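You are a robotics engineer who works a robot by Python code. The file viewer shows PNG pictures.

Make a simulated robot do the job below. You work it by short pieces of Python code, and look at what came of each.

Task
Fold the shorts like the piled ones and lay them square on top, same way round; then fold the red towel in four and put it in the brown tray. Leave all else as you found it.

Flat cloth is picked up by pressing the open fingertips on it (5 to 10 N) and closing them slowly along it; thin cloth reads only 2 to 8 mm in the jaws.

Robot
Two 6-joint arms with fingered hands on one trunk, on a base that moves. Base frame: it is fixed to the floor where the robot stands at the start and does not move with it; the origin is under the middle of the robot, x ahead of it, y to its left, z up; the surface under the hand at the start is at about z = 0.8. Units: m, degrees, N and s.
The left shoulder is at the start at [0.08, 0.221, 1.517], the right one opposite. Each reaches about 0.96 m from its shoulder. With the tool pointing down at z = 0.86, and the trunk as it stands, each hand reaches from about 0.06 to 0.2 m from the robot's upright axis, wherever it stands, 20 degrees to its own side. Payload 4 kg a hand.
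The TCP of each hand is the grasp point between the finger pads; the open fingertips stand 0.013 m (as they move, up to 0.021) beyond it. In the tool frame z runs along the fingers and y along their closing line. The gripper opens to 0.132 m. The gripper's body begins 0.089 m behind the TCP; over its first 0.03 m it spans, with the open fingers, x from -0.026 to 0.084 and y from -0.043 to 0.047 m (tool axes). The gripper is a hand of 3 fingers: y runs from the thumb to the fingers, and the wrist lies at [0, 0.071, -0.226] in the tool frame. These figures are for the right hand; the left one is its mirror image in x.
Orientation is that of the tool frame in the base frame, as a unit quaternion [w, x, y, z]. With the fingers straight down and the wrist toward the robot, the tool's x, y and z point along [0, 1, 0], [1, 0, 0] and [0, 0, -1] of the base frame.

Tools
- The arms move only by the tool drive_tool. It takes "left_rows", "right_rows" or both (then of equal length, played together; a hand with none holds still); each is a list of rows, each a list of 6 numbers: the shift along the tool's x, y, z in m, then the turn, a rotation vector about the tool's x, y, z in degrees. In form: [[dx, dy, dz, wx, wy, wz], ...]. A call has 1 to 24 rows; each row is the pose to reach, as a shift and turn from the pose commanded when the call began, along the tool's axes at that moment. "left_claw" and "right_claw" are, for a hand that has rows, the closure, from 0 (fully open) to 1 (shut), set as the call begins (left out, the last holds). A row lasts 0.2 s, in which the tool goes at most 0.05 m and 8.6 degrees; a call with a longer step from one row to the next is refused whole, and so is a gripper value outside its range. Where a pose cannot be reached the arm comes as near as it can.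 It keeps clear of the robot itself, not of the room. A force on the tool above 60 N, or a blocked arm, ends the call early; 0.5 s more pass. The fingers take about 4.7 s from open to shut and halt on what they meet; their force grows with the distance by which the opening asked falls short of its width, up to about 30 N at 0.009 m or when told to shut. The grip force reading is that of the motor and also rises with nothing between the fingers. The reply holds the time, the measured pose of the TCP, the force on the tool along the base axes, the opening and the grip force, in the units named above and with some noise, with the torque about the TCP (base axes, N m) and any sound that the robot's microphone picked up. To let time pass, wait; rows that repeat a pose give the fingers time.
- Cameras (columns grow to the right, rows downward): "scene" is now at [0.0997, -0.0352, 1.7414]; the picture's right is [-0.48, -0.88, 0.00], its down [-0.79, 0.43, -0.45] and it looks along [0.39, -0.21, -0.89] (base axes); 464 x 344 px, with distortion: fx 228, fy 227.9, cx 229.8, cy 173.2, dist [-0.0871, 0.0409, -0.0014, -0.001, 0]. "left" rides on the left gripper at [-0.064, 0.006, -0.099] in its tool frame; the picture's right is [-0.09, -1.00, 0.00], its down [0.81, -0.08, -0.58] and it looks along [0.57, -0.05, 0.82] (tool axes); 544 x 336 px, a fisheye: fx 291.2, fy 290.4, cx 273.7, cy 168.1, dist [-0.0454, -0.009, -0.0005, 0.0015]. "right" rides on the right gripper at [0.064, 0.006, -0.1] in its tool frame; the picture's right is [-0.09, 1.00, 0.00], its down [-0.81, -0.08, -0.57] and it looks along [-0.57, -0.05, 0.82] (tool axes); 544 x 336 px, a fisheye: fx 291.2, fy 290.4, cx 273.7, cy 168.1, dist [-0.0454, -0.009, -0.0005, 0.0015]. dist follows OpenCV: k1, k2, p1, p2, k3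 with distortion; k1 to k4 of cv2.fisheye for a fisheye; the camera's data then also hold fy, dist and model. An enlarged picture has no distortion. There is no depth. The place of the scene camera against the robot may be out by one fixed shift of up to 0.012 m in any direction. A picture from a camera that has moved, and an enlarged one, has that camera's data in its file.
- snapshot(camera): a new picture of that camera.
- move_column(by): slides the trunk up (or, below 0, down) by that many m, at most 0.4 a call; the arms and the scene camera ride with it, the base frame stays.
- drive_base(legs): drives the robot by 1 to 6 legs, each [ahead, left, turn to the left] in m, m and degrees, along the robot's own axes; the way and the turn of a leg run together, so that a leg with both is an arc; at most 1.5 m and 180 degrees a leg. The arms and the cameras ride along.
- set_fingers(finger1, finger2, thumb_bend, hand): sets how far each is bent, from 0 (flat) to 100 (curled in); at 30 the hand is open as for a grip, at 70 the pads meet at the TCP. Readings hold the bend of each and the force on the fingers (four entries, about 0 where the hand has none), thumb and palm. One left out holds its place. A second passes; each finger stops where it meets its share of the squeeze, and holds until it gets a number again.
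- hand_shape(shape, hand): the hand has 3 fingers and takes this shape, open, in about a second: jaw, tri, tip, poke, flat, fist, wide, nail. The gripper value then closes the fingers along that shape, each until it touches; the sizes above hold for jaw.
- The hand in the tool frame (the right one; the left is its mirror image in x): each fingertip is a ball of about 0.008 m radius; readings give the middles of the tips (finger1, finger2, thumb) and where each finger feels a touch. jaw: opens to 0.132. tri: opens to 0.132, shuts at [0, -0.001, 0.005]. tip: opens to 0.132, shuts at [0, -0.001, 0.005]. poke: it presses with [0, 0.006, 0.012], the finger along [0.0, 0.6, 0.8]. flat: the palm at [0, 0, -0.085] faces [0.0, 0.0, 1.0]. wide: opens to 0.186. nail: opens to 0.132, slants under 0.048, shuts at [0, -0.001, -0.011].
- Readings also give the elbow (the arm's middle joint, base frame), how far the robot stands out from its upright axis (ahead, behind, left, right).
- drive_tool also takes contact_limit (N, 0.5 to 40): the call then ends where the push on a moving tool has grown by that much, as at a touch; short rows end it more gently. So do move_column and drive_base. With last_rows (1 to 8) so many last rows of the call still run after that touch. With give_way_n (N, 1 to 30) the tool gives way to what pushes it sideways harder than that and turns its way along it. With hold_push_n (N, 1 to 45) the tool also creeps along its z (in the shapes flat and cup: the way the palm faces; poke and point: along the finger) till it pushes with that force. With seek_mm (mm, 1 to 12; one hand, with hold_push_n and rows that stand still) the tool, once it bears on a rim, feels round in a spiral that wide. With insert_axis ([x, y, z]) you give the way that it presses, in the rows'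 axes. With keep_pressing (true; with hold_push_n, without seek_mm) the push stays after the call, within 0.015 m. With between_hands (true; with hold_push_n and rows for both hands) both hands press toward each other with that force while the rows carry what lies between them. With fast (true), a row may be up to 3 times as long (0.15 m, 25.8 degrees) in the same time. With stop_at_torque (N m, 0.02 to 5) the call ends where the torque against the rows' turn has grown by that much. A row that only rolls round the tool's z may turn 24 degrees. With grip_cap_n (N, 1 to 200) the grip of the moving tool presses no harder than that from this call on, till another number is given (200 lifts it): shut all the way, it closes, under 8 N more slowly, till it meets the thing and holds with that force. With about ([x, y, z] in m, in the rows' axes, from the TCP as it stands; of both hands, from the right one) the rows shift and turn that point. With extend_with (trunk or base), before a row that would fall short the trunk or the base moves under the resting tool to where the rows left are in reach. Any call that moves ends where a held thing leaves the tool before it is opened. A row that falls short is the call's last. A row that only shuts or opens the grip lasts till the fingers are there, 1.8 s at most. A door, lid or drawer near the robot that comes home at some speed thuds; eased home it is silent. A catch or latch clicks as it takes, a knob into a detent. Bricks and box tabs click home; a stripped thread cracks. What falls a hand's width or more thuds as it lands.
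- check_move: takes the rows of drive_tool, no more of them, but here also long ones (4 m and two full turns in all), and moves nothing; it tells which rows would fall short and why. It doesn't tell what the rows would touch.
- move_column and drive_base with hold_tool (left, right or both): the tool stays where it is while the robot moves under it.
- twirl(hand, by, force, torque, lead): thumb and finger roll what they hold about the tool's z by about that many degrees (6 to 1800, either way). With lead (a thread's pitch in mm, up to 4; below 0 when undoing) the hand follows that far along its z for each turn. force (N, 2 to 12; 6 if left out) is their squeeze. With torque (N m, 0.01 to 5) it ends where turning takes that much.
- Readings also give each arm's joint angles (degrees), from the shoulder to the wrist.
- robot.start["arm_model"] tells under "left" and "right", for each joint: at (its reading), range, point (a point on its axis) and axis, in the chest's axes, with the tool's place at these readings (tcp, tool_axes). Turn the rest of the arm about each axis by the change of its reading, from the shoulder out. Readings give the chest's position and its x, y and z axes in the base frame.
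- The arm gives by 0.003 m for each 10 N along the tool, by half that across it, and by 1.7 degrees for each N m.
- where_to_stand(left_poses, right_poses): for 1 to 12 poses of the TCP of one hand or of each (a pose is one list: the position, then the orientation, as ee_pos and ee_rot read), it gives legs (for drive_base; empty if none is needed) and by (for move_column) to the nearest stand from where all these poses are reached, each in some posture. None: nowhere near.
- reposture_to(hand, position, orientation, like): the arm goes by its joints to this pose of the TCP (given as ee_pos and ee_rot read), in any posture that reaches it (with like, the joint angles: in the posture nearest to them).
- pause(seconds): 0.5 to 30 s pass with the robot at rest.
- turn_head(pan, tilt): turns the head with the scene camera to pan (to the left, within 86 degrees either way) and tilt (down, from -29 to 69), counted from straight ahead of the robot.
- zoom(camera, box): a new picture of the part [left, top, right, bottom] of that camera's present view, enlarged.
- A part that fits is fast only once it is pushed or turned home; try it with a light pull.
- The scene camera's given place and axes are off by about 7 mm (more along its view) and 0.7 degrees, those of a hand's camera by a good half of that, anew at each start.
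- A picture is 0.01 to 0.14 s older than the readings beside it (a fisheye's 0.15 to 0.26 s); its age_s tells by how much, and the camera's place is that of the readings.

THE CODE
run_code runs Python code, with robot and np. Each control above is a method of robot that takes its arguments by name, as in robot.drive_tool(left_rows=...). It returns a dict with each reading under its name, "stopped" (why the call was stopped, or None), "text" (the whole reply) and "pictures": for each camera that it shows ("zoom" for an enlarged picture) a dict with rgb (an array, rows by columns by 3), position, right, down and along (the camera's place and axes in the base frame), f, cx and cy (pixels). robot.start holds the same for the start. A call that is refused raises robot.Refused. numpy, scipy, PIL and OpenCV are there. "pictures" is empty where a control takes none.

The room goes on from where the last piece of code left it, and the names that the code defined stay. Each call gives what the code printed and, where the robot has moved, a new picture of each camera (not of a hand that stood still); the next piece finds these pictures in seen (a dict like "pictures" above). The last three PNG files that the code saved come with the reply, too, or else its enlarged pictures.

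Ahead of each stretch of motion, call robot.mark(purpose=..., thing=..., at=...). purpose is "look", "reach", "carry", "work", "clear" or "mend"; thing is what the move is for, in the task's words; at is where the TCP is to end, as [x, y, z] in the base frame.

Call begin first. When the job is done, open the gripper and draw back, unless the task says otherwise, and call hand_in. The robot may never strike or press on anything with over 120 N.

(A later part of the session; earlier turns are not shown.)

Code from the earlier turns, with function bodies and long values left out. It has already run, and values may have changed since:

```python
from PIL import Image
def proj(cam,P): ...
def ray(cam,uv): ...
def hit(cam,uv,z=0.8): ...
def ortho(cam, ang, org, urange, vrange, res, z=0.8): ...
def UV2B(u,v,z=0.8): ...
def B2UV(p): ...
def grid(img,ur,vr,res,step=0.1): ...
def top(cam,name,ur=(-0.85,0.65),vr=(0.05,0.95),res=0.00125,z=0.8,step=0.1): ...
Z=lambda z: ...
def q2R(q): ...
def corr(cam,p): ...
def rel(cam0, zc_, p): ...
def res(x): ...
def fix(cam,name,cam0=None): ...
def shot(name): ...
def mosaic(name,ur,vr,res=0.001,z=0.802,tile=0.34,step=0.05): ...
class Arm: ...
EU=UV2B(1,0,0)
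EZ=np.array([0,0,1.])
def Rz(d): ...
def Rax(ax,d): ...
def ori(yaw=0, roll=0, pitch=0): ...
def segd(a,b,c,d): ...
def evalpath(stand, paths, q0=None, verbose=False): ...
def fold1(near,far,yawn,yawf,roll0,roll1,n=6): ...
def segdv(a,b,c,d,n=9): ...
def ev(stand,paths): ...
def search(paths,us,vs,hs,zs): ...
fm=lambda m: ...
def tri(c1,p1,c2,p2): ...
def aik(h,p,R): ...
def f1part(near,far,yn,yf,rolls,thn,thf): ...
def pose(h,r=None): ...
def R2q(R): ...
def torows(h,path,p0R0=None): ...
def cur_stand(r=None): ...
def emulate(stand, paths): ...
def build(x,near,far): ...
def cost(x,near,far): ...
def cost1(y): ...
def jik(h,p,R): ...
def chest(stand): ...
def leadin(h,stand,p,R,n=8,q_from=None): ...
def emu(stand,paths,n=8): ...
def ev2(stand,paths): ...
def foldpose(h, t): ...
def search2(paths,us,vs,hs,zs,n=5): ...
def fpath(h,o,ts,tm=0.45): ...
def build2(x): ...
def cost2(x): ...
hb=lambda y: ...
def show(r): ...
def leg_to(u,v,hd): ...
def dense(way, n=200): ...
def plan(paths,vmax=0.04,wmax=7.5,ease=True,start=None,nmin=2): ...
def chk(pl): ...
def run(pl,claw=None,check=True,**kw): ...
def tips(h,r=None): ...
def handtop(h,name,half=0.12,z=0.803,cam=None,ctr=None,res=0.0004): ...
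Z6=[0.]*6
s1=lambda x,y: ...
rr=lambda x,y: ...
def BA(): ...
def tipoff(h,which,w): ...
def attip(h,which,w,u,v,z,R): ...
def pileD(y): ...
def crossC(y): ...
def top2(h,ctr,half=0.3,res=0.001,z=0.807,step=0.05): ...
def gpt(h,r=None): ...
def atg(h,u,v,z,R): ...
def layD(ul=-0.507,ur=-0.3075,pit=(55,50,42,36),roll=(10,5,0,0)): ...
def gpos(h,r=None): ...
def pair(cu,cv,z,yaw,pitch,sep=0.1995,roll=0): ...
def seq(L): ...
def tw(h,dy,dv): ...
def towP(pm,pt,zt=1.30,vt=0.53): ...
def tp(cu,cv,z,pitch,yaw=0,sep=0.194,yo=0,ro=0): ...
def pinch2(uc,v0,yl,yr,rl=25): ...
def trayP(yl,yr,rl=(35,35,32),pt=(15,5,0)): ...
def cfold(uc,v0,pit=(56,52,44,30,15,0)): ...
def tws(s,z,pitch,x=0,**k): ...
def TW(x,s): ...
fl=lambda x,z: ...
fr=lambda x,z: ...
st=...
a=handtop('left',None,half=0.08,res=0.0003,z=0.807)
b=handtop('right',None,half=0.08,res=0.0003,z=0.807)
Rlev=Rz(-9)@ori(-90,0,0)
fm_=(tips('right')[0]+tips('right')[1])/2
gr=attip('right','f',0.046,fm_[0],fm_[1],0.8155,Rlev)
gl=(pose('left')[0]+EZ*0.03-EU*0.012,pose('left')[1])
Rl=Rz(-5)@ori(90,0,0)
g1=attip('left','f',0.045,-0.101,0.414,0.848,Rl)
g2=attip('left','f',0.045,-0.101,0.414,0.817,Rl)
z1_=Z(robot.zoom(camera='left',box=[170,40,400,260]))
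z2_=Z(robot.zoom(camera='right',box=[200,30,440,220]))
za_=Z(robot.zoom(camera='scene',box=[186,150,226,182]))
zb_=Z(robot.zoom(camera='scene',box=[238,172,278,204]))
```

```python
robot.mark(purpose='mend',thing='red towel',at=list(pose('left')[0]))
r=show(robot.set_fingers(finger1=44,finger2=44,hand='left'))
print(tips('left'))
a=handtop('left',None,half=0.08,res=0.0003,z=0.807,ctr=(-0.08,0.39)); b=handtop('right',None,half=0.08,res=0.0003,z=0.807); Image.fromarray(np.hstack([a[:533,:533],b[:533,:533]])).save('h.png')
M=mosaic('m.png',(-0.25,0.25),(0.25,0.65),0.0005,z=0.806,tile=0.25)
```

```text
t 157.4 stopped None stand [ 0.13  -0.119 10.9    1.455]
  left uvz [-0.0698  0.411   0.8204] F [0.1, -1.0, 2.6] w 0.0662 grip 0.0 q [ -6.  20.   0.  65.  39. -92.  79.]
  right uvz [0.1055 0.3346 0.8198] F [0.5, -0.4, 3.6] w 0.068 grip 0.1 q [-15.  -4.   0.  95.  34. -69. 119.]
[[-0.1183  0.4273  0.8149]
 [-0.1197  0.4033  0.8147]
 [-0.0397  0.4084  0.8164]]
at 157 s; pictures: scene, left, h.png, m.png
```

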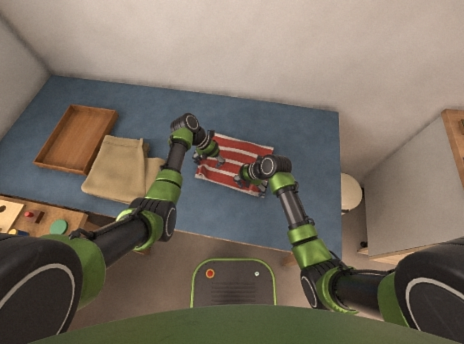

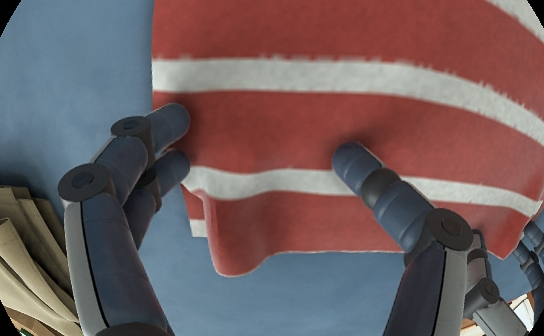

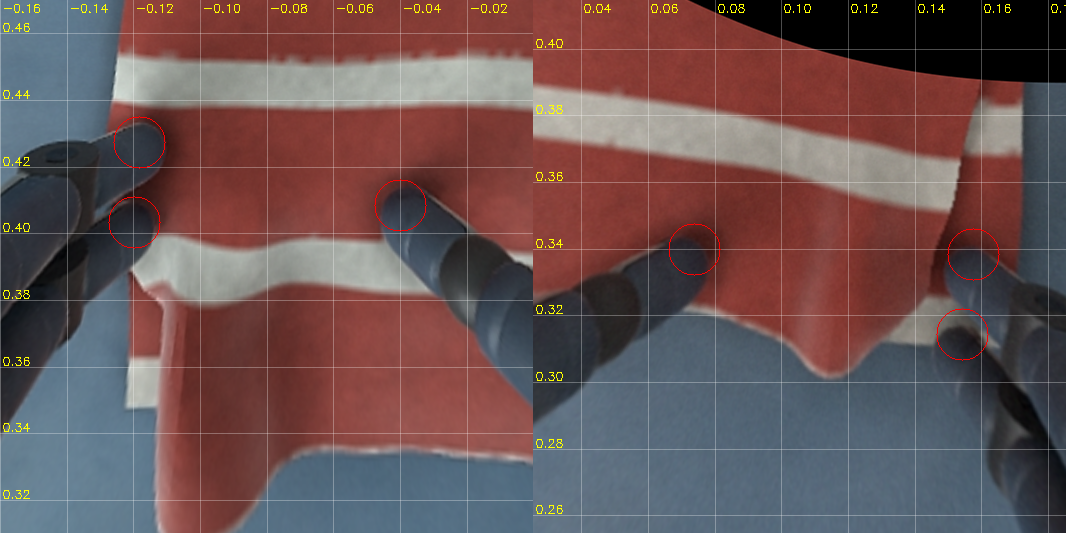

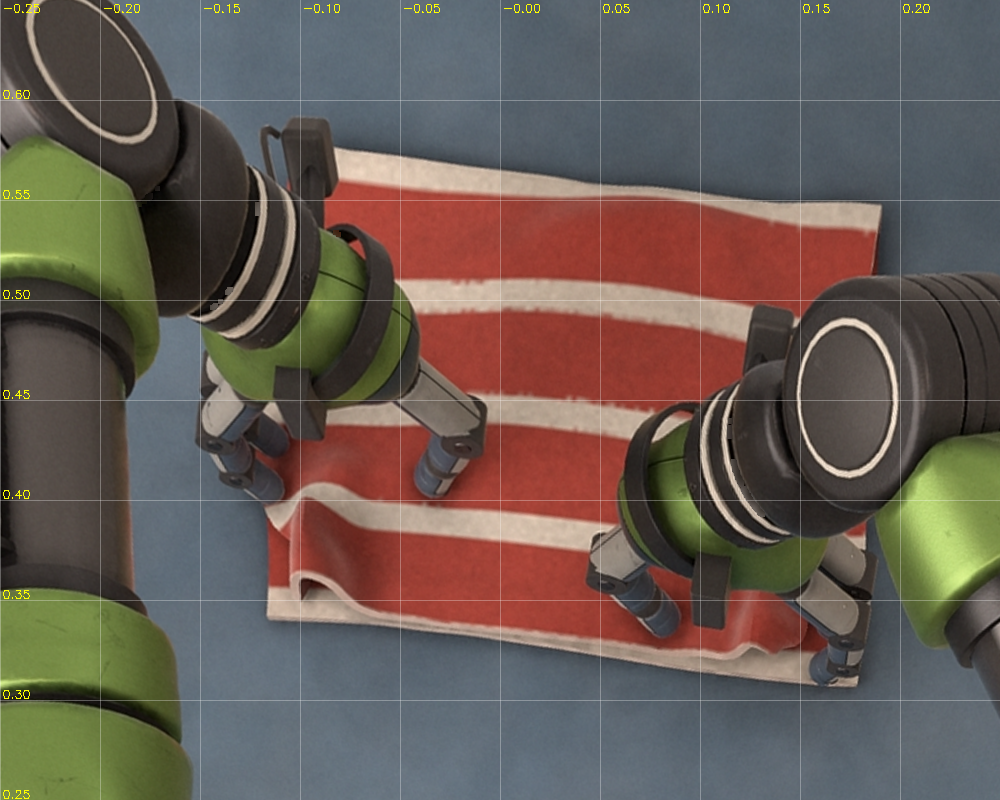

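```python
PL=(0.023,0.358); PR=(0.035,0.533)
YL,YR=84,-96
def P2(z,roll=0,pitch=0,du=0,dv=0):
    return {'left':(UV2B(PL[0]+du,PL[1]+dv,z),ori(YL,roll,pitch)),'right':(UV2B(PR[0]+du,PR[1]+dv,z),ori(YR,roll,pitch))}
pl_,pr_=pose('left'),pose('right')
app={'left':[(pl_[0]+EZ*0.035,pl_[1]),(UV2B(-0.075,0.375,0.875),ori(85,0,4)),(UV2B(-0.05,0.345,0.875),ori(85,0,4)),P2(0.865,0,2)['left'],P2(0.845)['left']],
     'right':[(pr_[0]+EZ*0.035,pr_[1]),(UV2B(0.115,0.43,0.875),ori(-98,0,4)),(UV2B(0.09,0.52,0.875),ori(-97,0,4)),P2(0.865,0,2)['right'],P2(0.845)['right']]}
rest=seq([P2(0.82),P2(0.9,10,8),P2(1.0,24,20)])
cs=cur_stand()
print(fm(ev2(cs,plan(app))[1])); print(chk(plan(app))); print(fm(ev2(cs,rest)[1])); print(chk(plan({h:app[h]+rest[h] for h in app})))
```

```text
{'reach': 0.02, 'q6': 15.53, 'yaw': 89.21, 'q7': 51.18, 'q5': 123.9, 'sing': 63.52, 'arms': 0.18, 'body': 0.24, 'q4': 47.65, 'q2': 62.89, 'elbz': 1.08}
every row is in reach
{'reach': 0.01, 'q6': 12.48, 'yaw': 74.67, 'q7': 65.81, 'q5': 110.11, 'sing': 58.4, 'arms': 0.17, 'body': 0.24, 'q4': 35.02, 'q2': 73.41, 'elbz': 1.09}
every row is in reach
at 157 s; pictures: scene
```

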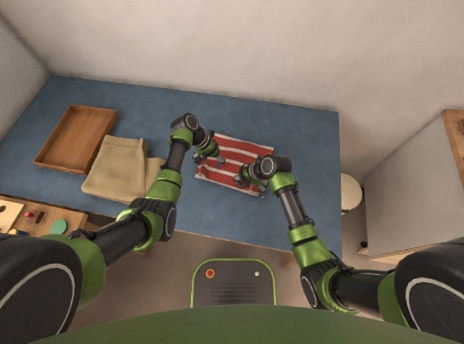

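```python
robot.mark(purpose='reach',thing='red towel',at=list(app['right'][-1][0]))
r=run(plan({h:app[h][:1] for h in app},vmax=0.025))
r=run(plan({h:app[h][1:] for h in app},vmax=0.03,wmax=6),claw={'left':0.55,'right':0.55})
a=handtop('left',None,half=0.18,res=0.0006,z=0.807); b=handtop('right',None,half=0.18,res=0.0006,z=0.807); Image.fromarray(np.hstack([a[:600,:600],b[:600,:600]])).save('h.png')
M=mosaic('m.png',(-0.25,0.25),(0.25,0.65),0.0005,z=0.806,tile=0.25)
print(tips('left'),tips('right'))
```

```text
t 158.4 stopped stopped in row 3 (left hand): the held thing left the tool; the commanded pose is now the measured one stand [ 0.13  -0.119 10.9    1.454]
  left uvz [-0.0701  0.4108  0.8537] F [0.5, -0.2, -0.2] w 0.068 grip 0.0 q [ -6.  19.   0.  72.  40. -97.  83.]
  right uvz [0.1057 0.3343 0.8528] F [-0.2, 0.5, -0.5] w 0.0686 grip 0.1 q [-16.  -4.   0. 100.  33. -73. 123.]
t 161.2 stopped None stand [ 0.13  -0.119 10.9    1.455]
  left uvz [0.0228 0.3578 0.8449] F [0.4, 0.0, 0.4] w 0.0587 grip 0.1 q [-18.  10.   0.  82.  40. -92.  92.]
  right uvz [0.035  0.5336 0.8451] F [0.1, 0.5, -0.4] w 0.0585 grip 0.0 q [-13.  33.   0.  48.  38. -64. 108.]
[[-0.0138  0.374   0.8395]
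 [-0.0166  0.3499  0.8401]
 [ 0.0619  0.3533  0.84  ]] [[ 0.0737  0.541   0.8398]
 [ 0.0704  0.5177  0.8404]
 [-0.0021  0.5375  0.841 ]]
at 161 s; pictures: scene, right, left, h.png, m.png
```

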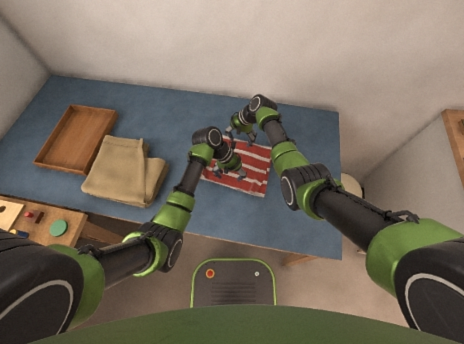

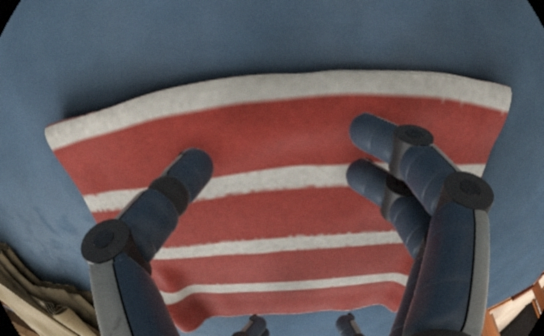

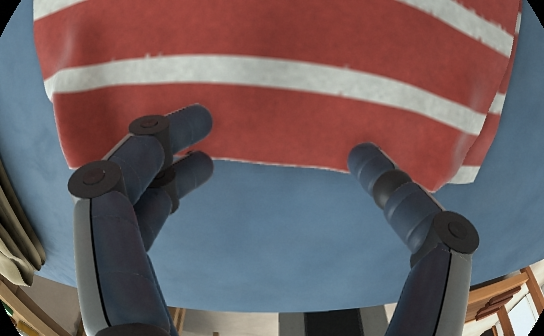

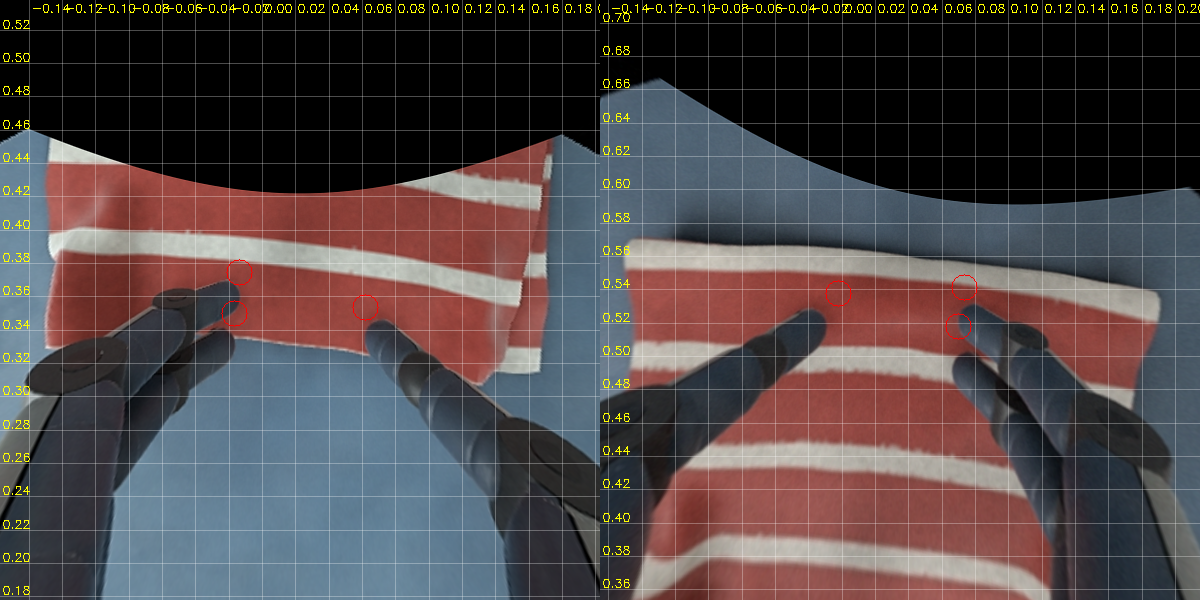

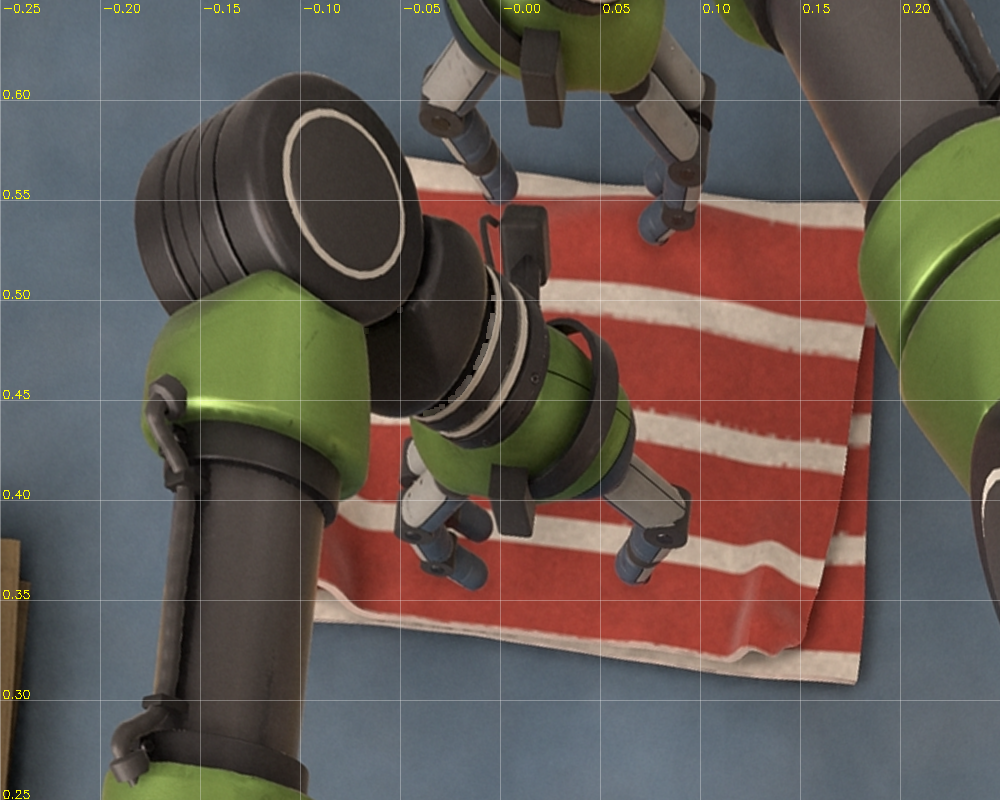

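```python
PL=(0.020,0.359); PR=(0.031,0.532)
robot.mark(purpose='reach',thing='red towel',at=list(P2(0.82)['right'][0]))
r=run(plan(seq([P2(0.823)]),vmax=0.015))
r=show(robot.drive_tool(left_rows=[Z6]*3,right_rows=[Z6]*3,hold_push_n=7))
robot.mark(purpose='work',thing='red towel',at=list(P2(0.82)['right'][0]))
r=show(robot.drive_tool(left_rows=[Z6]*8,right_rows=[Z6]*8,left_claw=1.0,right_claw=1.0,hold_push_n=7))
print(tips('left'),tips('right'))
M=mosaic('m.png',(-0.25,0.25),(0.25,0.65),0.0005,z=0.806,tile=0.25)
```

```text
t 162.5 stopped None stand [ 0.13  -0.119 10.9    1.455]
  left uvz [0.02   0.3592 0.8232] F [0.2, -0.3, 0.6] w 0.0587 grip 0.1 q [-17.  11.   0.  78.  40. -89.  90.]
  right uvz [0.031  0.5316 0.8229] F [0.0, -0.7, 0.2] w 0.0585 grip 0.1 q [-13.  36.   0.  40.  40. -60. 104.]
t 163.6 stopped None stand [ 0.13  -0.119 10.9    1.455]
  left uvz [0.0202 0.3592 0.82  ] F [0.4, -0.4, 4.6] w 0.0594 grip 0.1 q [-17.  11.   0.  77.  40. -88.  89.]
  right uvz [0.031  0.5319 0.8199] F [-0.3, 0.0, 6.0] w 0.0592 grip 0.0 q [-13.  36.   0.  38.  40. -59. 103.]
t 168.5 stopped None stand [ 0.13  -0.119 10.9    1.455]
  left uvz [0.0205 0.3598 0.8192] F [0.3, 0.1, 6.9] w 0.0084 grip 30.2 q [-17.  11.   0.  77.  40. -88.  89.]
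  right uvz [0.0308 0.532  0.8197] F [-1.0, -0.2, 7.7] w 0.0053 grip 29.7 q [-13.  36.   0.  38.  41. -59. 103.]
[[0.0108 0.3733 0.8144]
 [0.0082 0.3497 0.8148]
 [0.0312 0.3588 0.8164]] [[0.0425 0.5433 0.8158]
 [0.0389 0.5188 0.8146]
 [0.021  0.5332 0.816 ]]
at 169 s; pictures: scene, right, left, m.png
```

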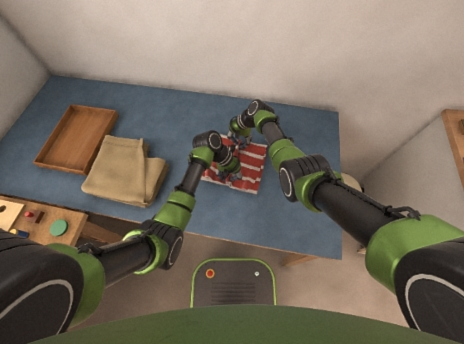

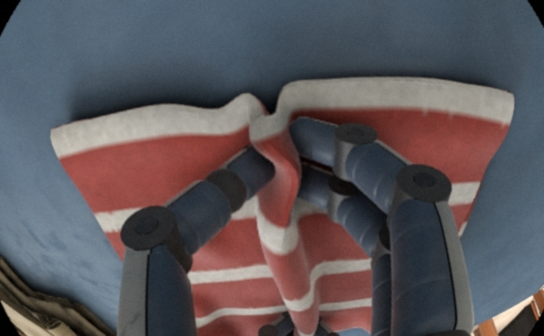

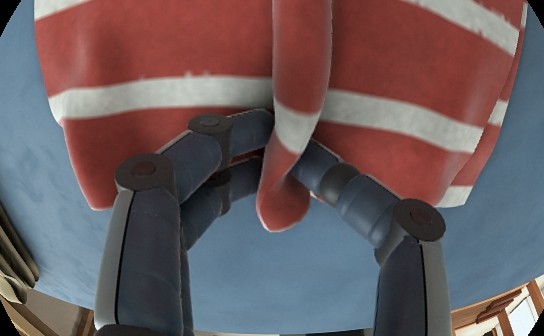

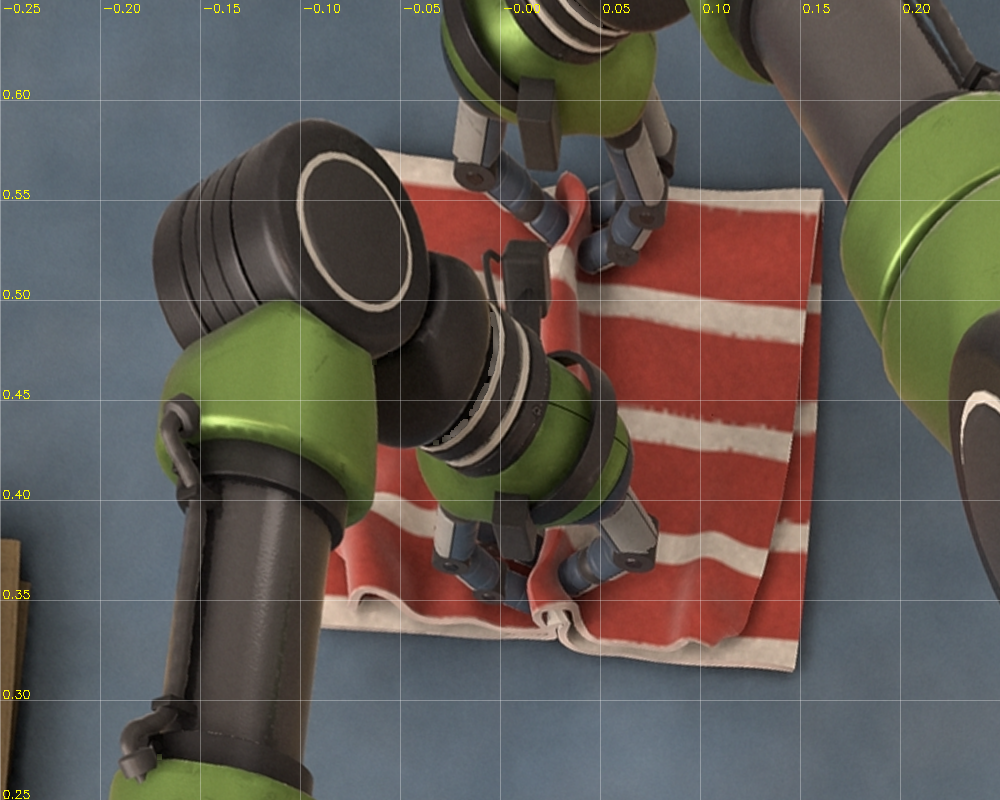

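```python
G={h:gpt(h) for h in('left','right')}; print(G,gpos('left'),gpos('right'))
SEP=float(np.linalg.norm((gpos('right')-gpos('left'))[:2])); c0=(gpos('left')+gpos('right'))/2
d_=gpos('right')-gpos('left'); A0_=-np.degrees(np.arctan2(d_[0],d_[1])); print(SEP,A0_)
def q2(cu,cv,z,ang,roll,pitch,dy=-2.4):
    e=np.array([-np.sin(np.radians(ang)),np.cos(np.radians(ang))])*SEP/2
    return {'left':atg('left',cu-e[0],cv-e[1],z,Rz(ang)@ori(90+dy,roll,pitch)),'right':atg('right',cu+e[0],cv+e[1],z,Rz(ang)@ori(-90+dy,roll,pitch))}
lift=seq([q2(c0[0],c0[1],0.86,A0_,1,1),q2(c0[0],c0[1],0.94,A0_,10,8),q2(c0[0],c0[1],1.025,A0_,25,20)])
def layT(cv=0.427,du=0):
    return seq([q2(-0.765+du,cv,0.99,0,38,10,0),q2(-0.783+du,cv,0.938,0,38,5,0),q2(-0.755+du,cv,0.905,0,38,2,0),q2(-0.715+du,cv,0.875,0,39,0,0),q2(-0.68+du,cv,0.858,0,40,0,0)])
search2(layT(),[-0.12,-0.10],[0,-0.02,-0.04,-0.06],[40,45,50,55,60],[1.38,1.42,1.455],n=6)
robot.mark(purpose='carry',thing='red towel',at=list(lift['right'][-1][0]))
r=run(plan(lift,vmax=0.022,wmax=5))
zz=robot.zoom(camera='scene',box=[170,90,310,205]); Image.fromarray(Z(zz)['rgb']).resize((928,696),Image.BICUBIC).save('z.png')
```

```text
{'left': array([0.    , 0.0001, 0.0037]), 'right': array([0.    , 0.    , 0.0041])} [0.0203 0.3598 0.8155] [0.0308 0.532  0.8156]
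0.1725582307819611 -3.4822303434919455
0.51 [-0.12  0.   50.    1.42] {'reach': 0.01, 'q6': 7.39, 'yaw': 87.08, 'q7': 49.08, 'q5': 71.44, 'sing': 22.24, 'arms': 0.17, 'body': 0.31, 'q4': 66.07, 'q2': 90.38, 'elbz': 1.09}
0.51 [-0.12 -0.02 50.    1.38] {'reach': 0.02, 'q6': 3.73, 'yaw': 86.04, 'q7': 43.3, 'q5': 82.09, 'sing': 25.38, 'arms': 0.17, 'body': 0.32, 'q4': 66.59, 'q2': 93.48, 'elbz': 1.07}
0.51 [-0.12 -0.04 50.    1.38] {'reach': 0.01, 'q6': 5.76, 'yaw': 85.06, 'q7': 47.89, 'q5': 79.67, 'sing': 26.09, 'arms': 0.17, 'body': 0.33, 'q4': 70.96, 'q2': 96.46, 'elbz': 1.08}
0.51 [-0.1  -0.04 60.    1.38] {'reach': 0.01, 'q6': 13.63, 'yaw': 77.24, 'q7': 43.11, 'q5': 83.65, 'sing': 27.88, 'arms': 0.17, 'body': 0.35, 'q4': 81.0, 'q2': 91.64, 'elbz': 1.06}
0.51 [-0.12 -0.02 55.    1.38] {'reach': 0.04, 'q6': 6.24, 'yaw': 81.21, 'q7': 40.03, 'q5': 85.25, 'sing': 27.41, 'arms': 0.17, 'body': 0.32, 'q4': 72.32, 'q2': 89.78, 'elbz': 1.05}
0.51 [-0.12 -0.02 55.    1.42] {'reach': 0.02, 'q6': 11.74, 'yaw': 81.21, 'q7': 49.39, 'q5': 73.91, 'sing': 24.59, 'arms': 0.17, 'body': 0.33, 'q4': 76.14, 'q2': 92.03, 'elbz': 1.1}
t 171.3 stopped None stand [ 0.13  -0.119 10.9    1.454]
  left uvz [0.0218 0.3588 1.0252] F [5.3, -1.7, -2.5] w 0.0088 grip 29.9 q [ -32.    8.    0.  117.   11. -106.  100.]
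  right uvz [0.0326 0.5307 1.0262] F [-3.1, 1.7, -0.4] w 0.0057 grip 30.1 q [ -8.  15.   0.  96.  51. -65. 110.]
at 171 s; pictures: scene, right, left, z.png
```

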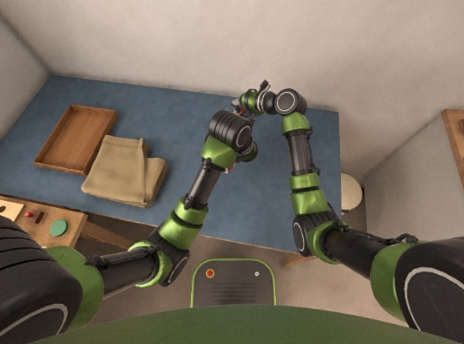

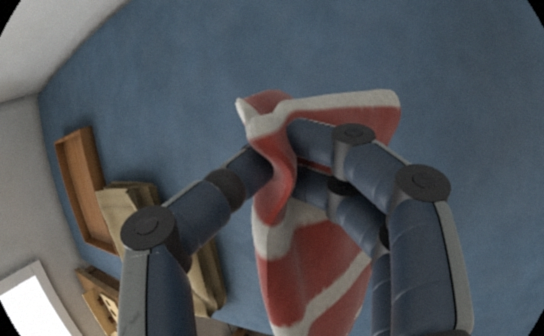

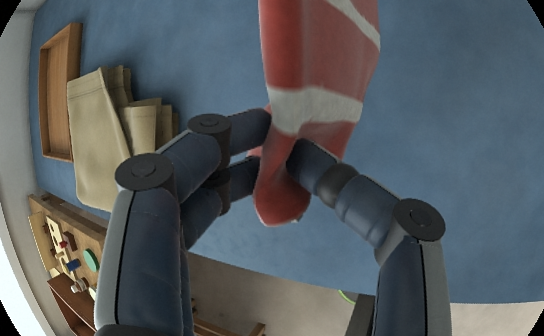

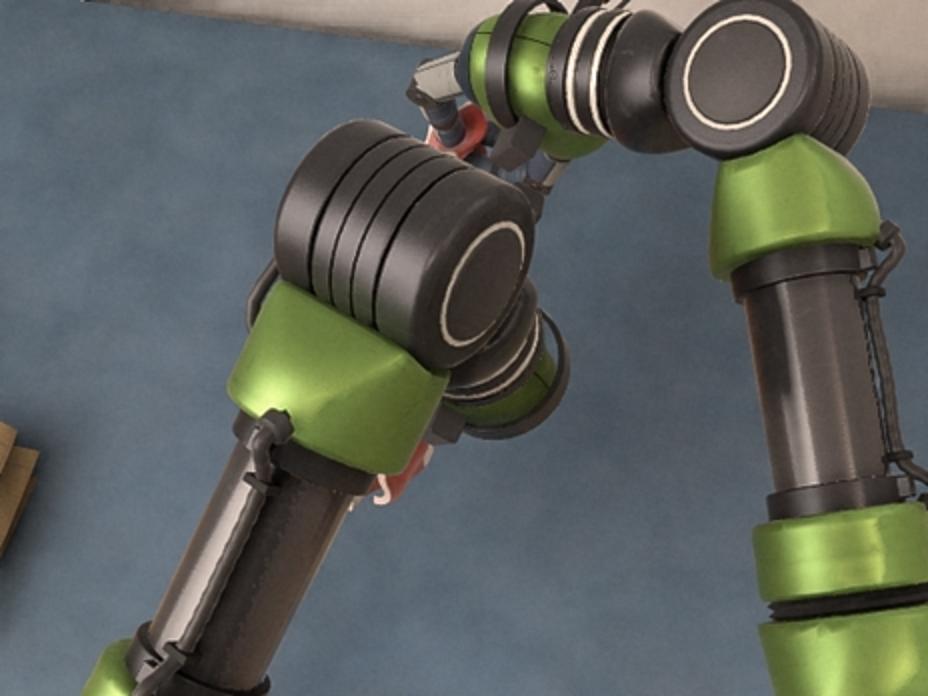

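```python
c_r=shot('right'); cr=fix(c_r,'right'); g=gpos('right'); print(g)
for px in[(399,96),(238,101),(385,140),(372,262)]:
    print(px,[np.round(np.r_[B2UV(hit(cr,[px],z)[0]),z],3).tolist() for z in(0.90,0.92,0.94)])
z1_=Z(robot.zoom(camera='left',box=[200,0,420,240])); z2_=Z(robot.zoom(camera='right',box=[200,70,440,336]))
Image.fromarray(np.hstack([z1_['rgb'],z2_['rgb']])).save('z2.png')
cl=fix(shot('left'),'left')
for px in[(380,40),(345,155),(250,152)]:
    print(px,[np.round(np.r_[B2UV(hit(cl,[px],z)[0]),z],3).tolist() for z in(0.90,0.92,0.94)])
```

```text
[0.031  0.5322 1.0227]
(399, 96) [[0.075, 0.546, 0.9], [0.076, 0.547, 0.92], [0.077, 0.547, 0.94]]
(238, 101) [[-0.071, 0.562, 0.9], [-0.057, 0.561, 0.92], [-0.043, 0.561, 0.94]]
(385, 140) [[0.059, 0.512, 0.9], [0.062, 0.516, 0.92], [0.064, 0.52, 0.94]]
(372, 262) [[0.041, 0.397, 0.9], [0.045, 0.411, 0.92], [0.049, 0.425, 0.94]]
(380, 40) [[0.053, 0.435, 0.9], [0.054, 0.431, 0.92], [0.056, 0.427, 0.94]]
(345, 155) [[0.026, 0.339, 0.9], [0.029, 0.343, 0.92], [0.033, 0.347, 0.94]]
(250, 152) [[-0.063, 0.335, 0.9], [-0.052, 0.339, 0.92], [-0.041, 0.343, 0.94]]
at 173 s; pictures: z2.png
```

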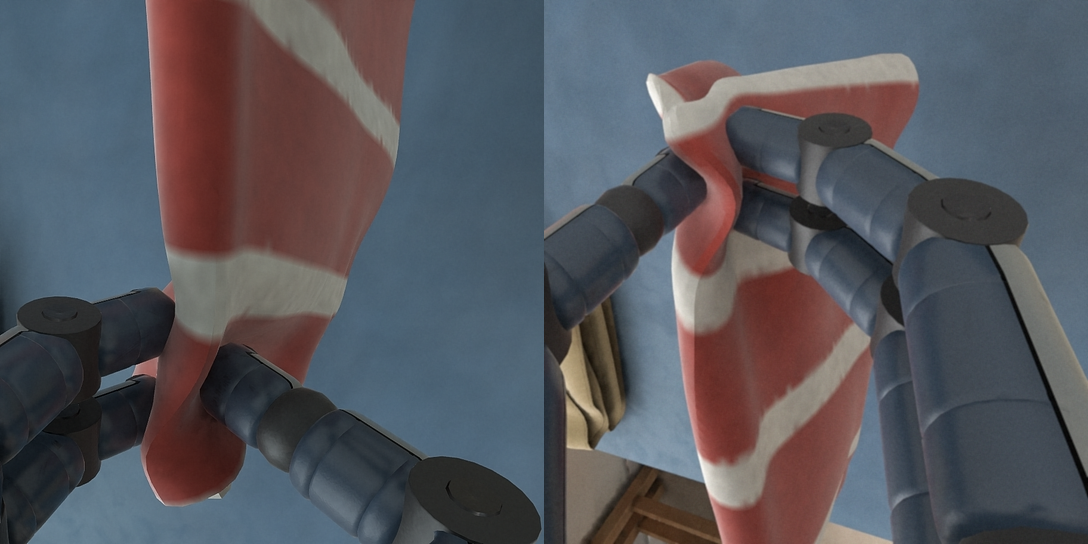

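```python
robot.mark(purpose='carry',thing='red towel',at=list(UV2B(-0.63,0.38,1.025)))
r=show(robot.drive_base(legs=[leg_to(-0.115,-0.018,55)]))
print(gpos('left'),gpos('right'))
c1=(gpos('left')+gpos('right'))/2; d_=gpos('right')-gpos('left'); A1_=-np.degrees(np.arctan2(d_[0],d_[1])); print(c1,A1_)
M=mosaic('m.png',(-0.95,-0.4),(0.15,0.7),0.0007,z=0.84,tile=0.3)
```

```text
t 176.2 stopped None stand [-0.116 -0.012 56.     1.455]
  left uvz [-0.5341  0.2419  1.0255] F [4.7, 2.4, -1.9] w 0.0086 grip 30.0 q [ -32.    8.    0.  117.   11. -106.  100.]
  right uvz [-0.6483  0.3706  1.0257] F [-3.5, -0.3, -0.8] w 0.0057 grip 29.6 q [ -8.  15.   0.  96.  51. -64. 110.]
[-0.5361  0.2417  1.0224] [-0.6504  0.3706  1.0222]
[-0.5932  0.3062  1.0223] 41.57584476317357
at 177 s; pictures: scene, right, left, m.png
```

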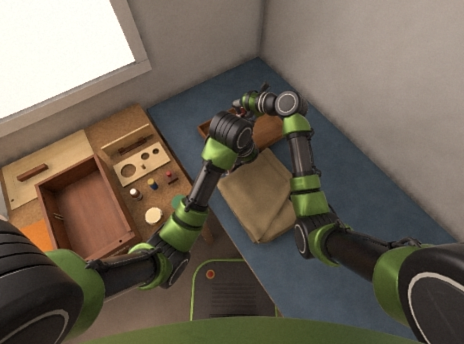

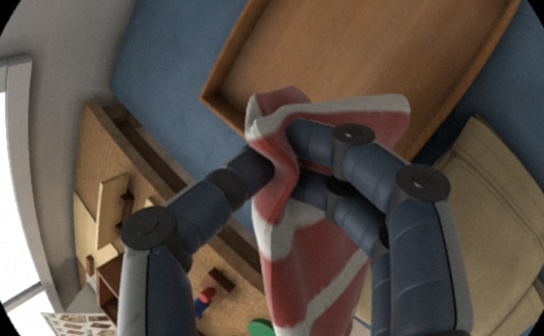

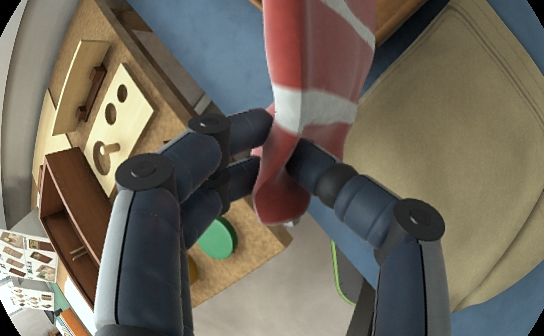

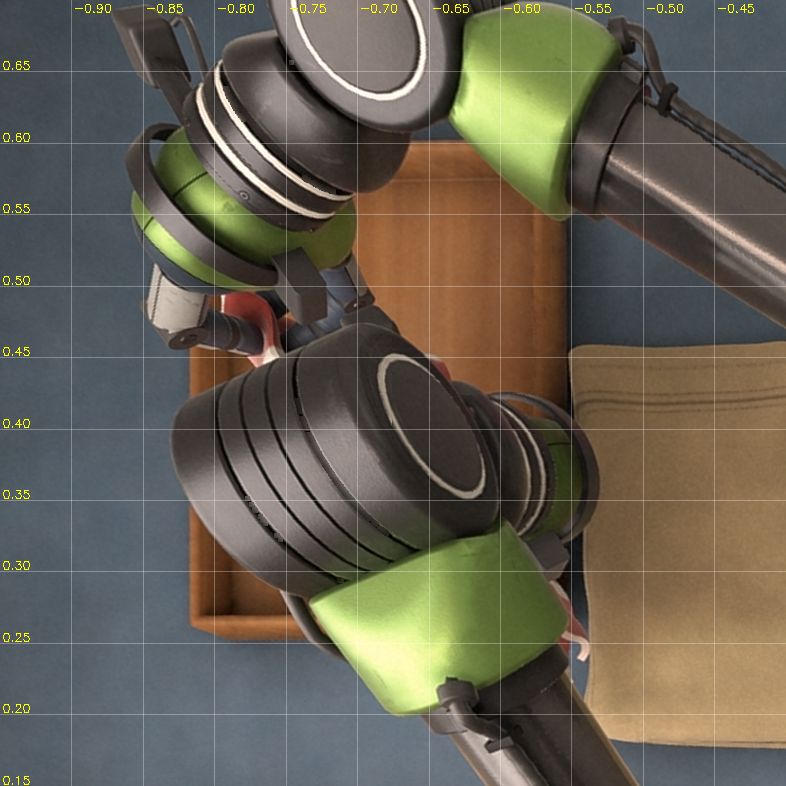

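```python
def layT2(du=0,rl=46):
    return seq([q2(-0.785+du,0.427,0.945,0,rl,4,0),q2(-0.785+du,0.427,0.918,0,rl,2,0),q2(-0.745+du,0.427,0.903,0,rl-1,0,0),q2(-0.712+du,0.427,0.878,0,rl-2,0,0),q2(-0.68+du,0.427,0.858,0,rl-4,0,0)])
cs=cur_stand()
for z in(1.455,1.43,1.41,1.39): print(z,fm(ev2(cs[:3]+(z,),layT2())[1]))
way=seq([q2(c1[0]+(-0.765-c1[0])*t,c1[1]+(0.427-c1[1])*t,1.022-0.022*t,A1_*(1-t),25+21*t,20-14*t,-2.4*(1-t)) for t in(0.33,0.66,1)])
pl=plan(way,vmax=0.025,wmax=5); print(fm(ev2(cs,pl)[1]))
robot.mark(purpose='carry',thing='red towel',at=list(way['right'][-1][0]))
r=run(pl)
if r and not r['stopped']:
    r=show(robot.move_column(by=-0.04))
    c_s=shot('scene'); c_l=shot('left'); c_r=shot('right')
    z1_=Z(robot.zoom(camera='left',box=[160,0,460,280])); z2_=Z(robot.zoom(camera='right',box=[160,50,460,336]))
    Image.fromarray(np.hstack([z1_['rgb'],z2_['rgb']])).save('z2.png')
    zz=robot.zoom(camera='scene',box=[190,70,320,180]); Image.fromarray(Z(zz)['rgb']).resize((928,696),Image.BICUBIC).save('z.png')
    print(gpos('left'),gpos('right'))
```

```text
1.455 {'reach': -0.02, 'q6': 29.5, 'yaw': 80.31, 'q7': 107.76, 'q5': 36.81, 'sing': 29.43, 'arms': 0.17, 'body': 0.32, 'q4': 93.55, 'q2': 94.42, 'elbz': 1.14}
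1.43 {'reach': -0.0, 'q6': 25.15, 'yaw': 80.31, 'q7': 96.85, 'q5': 44.42, 'sing': 26.6, 'arms': 0.17, 'body': 0.32, 'q4': 88.95, 'q2': 91.41, 'elbz': 1.11}
1.41 {'reach': 0.01, 'q6': 21.89, 'yaw': 80.31, 'q7': 89.16, 'q5': 56.15, 'sing': 25.8, 'arms': 0.17, 'body': 0.32, 'q4': 85.77, 'q2': 89.83, 'elbz': 1.08}
1.39 {'reach': 0.02, 'q6': 18.79, 'yaw': 80.31, 'q7': 82.11, 'q5': 65.47, 'sing': 25.75, 'arms': 0.17, 'body': 0.32, 'q4': 82.97, 'q2': 88.71, 'elbz': 1.06}
{'reach': 0.05, 'q6': 6.54, 'yaw': 76.58, 'q7': 60.67, 'q5': 80.52, 'sing': 24.57, 'arms': 0.16, 'body': 0.25, 'q4': 32.97, 'q2': 75.05, 'elbz': 1.09}
t 179.9 stopped None stand [-0.116 -0.012 56.     1.454]
  left uvz [-0.7627  0.3402  1.0017] F [4.0, 0.9, -2.0] w 0.0079 grip 30.5 q [-20.  34.   0.  71.  -2. -97.  50.]
  right uvz [-0.7629  0.5131  1.0017] F [-3.0, 1.7, -0.7] w 0.0053 grip 30.1 q [ -4.  30.   0.  60.  81. -25.  93.]
t 181.2 stopped None stand [-0.116 -0.012 56.     1.415]
  left uvz [-0.7626  0.34    0.9625] F [4.0, 1.2, -2.1] w 0.0079 grip 30.0 q [-20.  34.   0.  71.  -2. -97.  50.]
  right uvz [-0.7624  0.5126  0.9628] F [-1.8, 2.1, -0.8] w 0.0053 grip 30.2 q [ -4.  30.   0.  60.  82. -25.  93.]
[-0.7654  0.3404  0.96  ] [-0.7653  0.513   0.96  ]
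at 182 s; pictures: scene, right, left, z2.png, z.png
```

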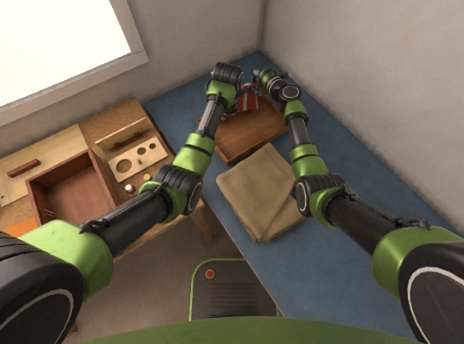

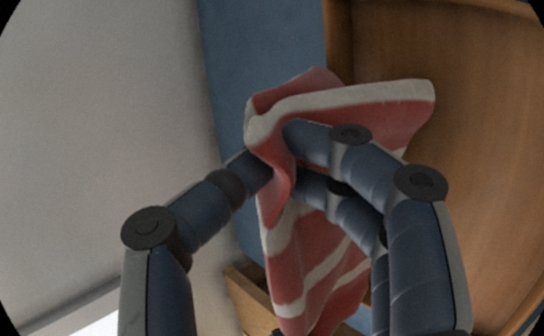

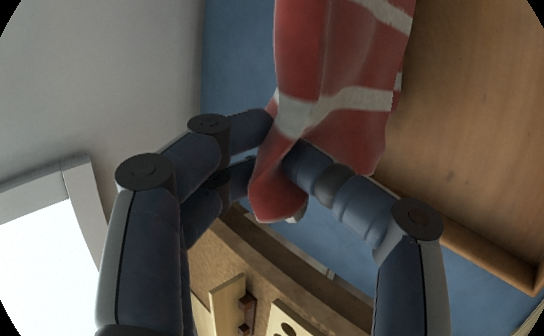

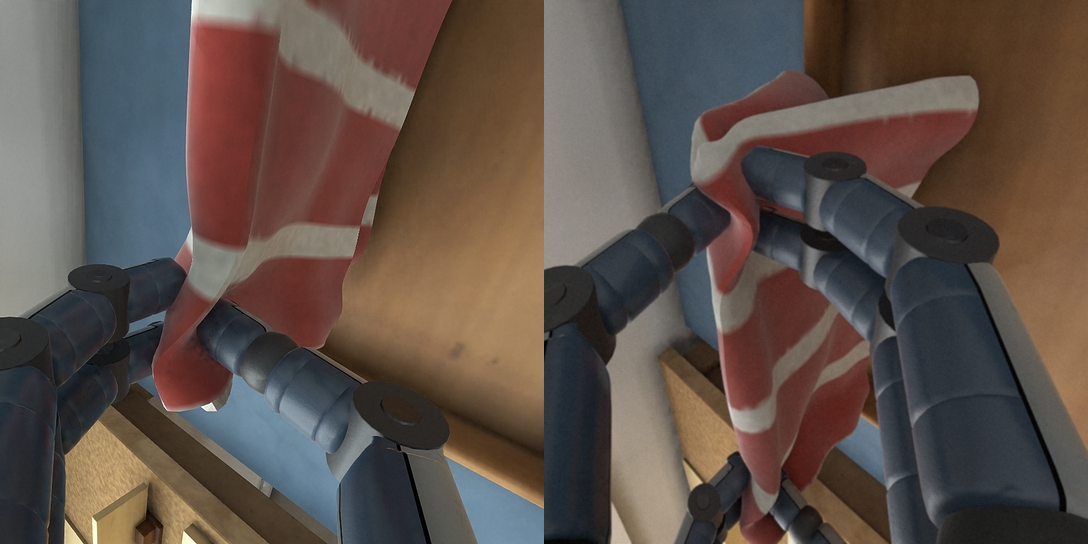

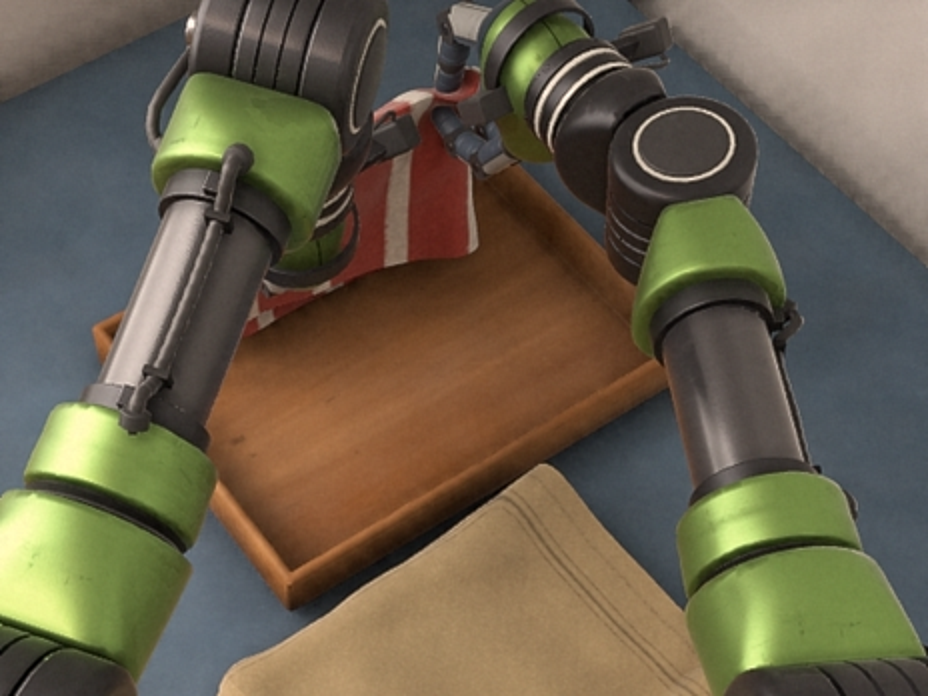

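```python
zs=fix(Z(zz),'scene',c_s); l1=fix(z1_,'left',c_l); r1=fix(z2_,'right',c_r)
print('far under corner',tri(zs,(477/2,250/2),r1,(976-544,80)))
print('near under stripe',tri(zs,(262/2,322/2),l1,(372,210)))
print('far top corner',[np.round(np.r_[B2UV(hit(r1,[(800-544,73)],z)[0]),z],3).tolist() for z in(0.84,0.86,0.88)])
print('near corner',[np.round(np.r_[B2UV(hit(l1,[(325,345)],z)[0]),z],3).tolist() for z in(0.83,0.845,0.86)])
cr=fix(c_r,'right'); cl=fix(c_l,'left')
print('left wall outer top (right cam)',B2UV(hit(r1,[(806-544,10),(806-544,65)],0.84)),'left cam',B2UV(hit(cl,[(410,220),(538,312)],0.84)))
print('tray rim corners scene',B2UV(hit(zs,[(94/2,328/2),(290/2,577/2),(655/2,362/2)],0.84)),'bottom',B2UV(hit(zs,[(290/2,608/2)],0.80)))
```

```text
far under corner (array([-0.7356,  0.5308,  0.8308]), np.float64(0.0150550176343418))
near under stripe (array([-0.7686,  0.3693,  0.8237]), np.float64(0.006772671485788208))
far top corner [[-0.836, 0.527, 0.84], [-0.82, 0.531, 0.86], [-0.804, 0.536, 0.88]]
near corner [[-0.771, 0.287, 0.83], [-0.766, 0.295, 0.845], [-0.76, 0.302, 0.86]]
left wall outer top (right cam) [[-0.8314  0.5609]
 [-0.8312  0.532 ]] left cam [[-0.7245  0.2688]
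 [-0.5658  0.2542]]
tray rim corners scene [[-0.8153  0.2638]
 [-0.5736  0.2692]
 [-0.574   0.569 ]] bottom [[-0.5726  0.2676]]
at 182 s; pictures: none, as the robot has not moved
```

```python
way=seq([q2(-0.795,0.429,0.962,0,48,5,0)])
robot.mark(purpose='carry',thing='red towel',at=list(q2(-0.715,0.429,0.895,0,45,0,0)['right'][0]))
r=run(plan(way,vmax=0.015))
if r and not r['stopped']:
    r=show(robot.move_column(by=-0.03))
    way=seq([q2(-0.78,0.429,0.925,0,48,3,0),q2(-0.745,0.429,0.917,0,47,1,0),q2(-0.715,0.429,0.897,0,45,0,0)])
    r=run(plan(way,vmax=0.01))
    c_s=shot('scene'); c_l=shot('left'); c_r=shot('right')
    z1_=Z(robot.zoom(camera='left',box=[160,0,460,280])); z2_=Z(robot.zoom(camera='right',box=[160,50,460,336]))
    Image.fromarray(np.hstack([z1_['rgb'],z2_['rgb']])).save('z2.png')
    zz=robot.zoom(camera='scene',box=[190,70,320,180]); Image.fromarray(Z(zz)['rgb']).resize((928,696),Image.BICUBIC).save('z.png')
    print(gpos('left'),gpos('right'))
```

```text
t 183.4 stopped None stand [-0.116 -0.012 56.     1.415]
  left uvz [-0.7923  0.3423  0.9644] F [4.5, 1.1, -2.9] w 0.0079 grip 30.0 q [-19.  37.   0.  65.  -4. -94.  48.]
  right uvz [-0.7926  0.5152  0.964 ] F [-3.0, 1.7, -1.1] w 0.0053 grip 29.6 q [ -5.  36.   0.  50.  96. -25.  79.]
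t 184.6 stopped None stand [-0.116 -0.012 56.     1.385]
  left uvz [-0.7923  0.3419  0.9351] F [4.4, 1.2, -2.2] w 0.0079 grip 30.4 q [-19.  37.   0.  65.  -4. -94.  48.]
  right uvz [-0.792   0.5152  0.9351] F [-2.5, 1.6, -1.0] w 0.0053 grip 30.0 q [ -5.  36.   0.  50.  95. -25.  80.]
t 187.1 stopped None stand [-0.116 -0.012 56.     1.385]
  left uvz [-0.7123  0.3431  0.8989] F [4.5, 2.1, -1.8] w 0.0079 grip 30.4 q [-26.  32.   0.  67.  -5. -97.  59.]
  right uvz [-0.7122  0.5151  0.8995] F [-1.9, 2.0, -0.7] w 0.0053 grip 30.1 q [  1.  25.   0.  63.  85. -34.  93.]
[-0.715   0.3431  0.8964] [-0.7151  0.5151  0.8966]
at 187 s; pictures: scene, right, left, z2.png, z.png
```

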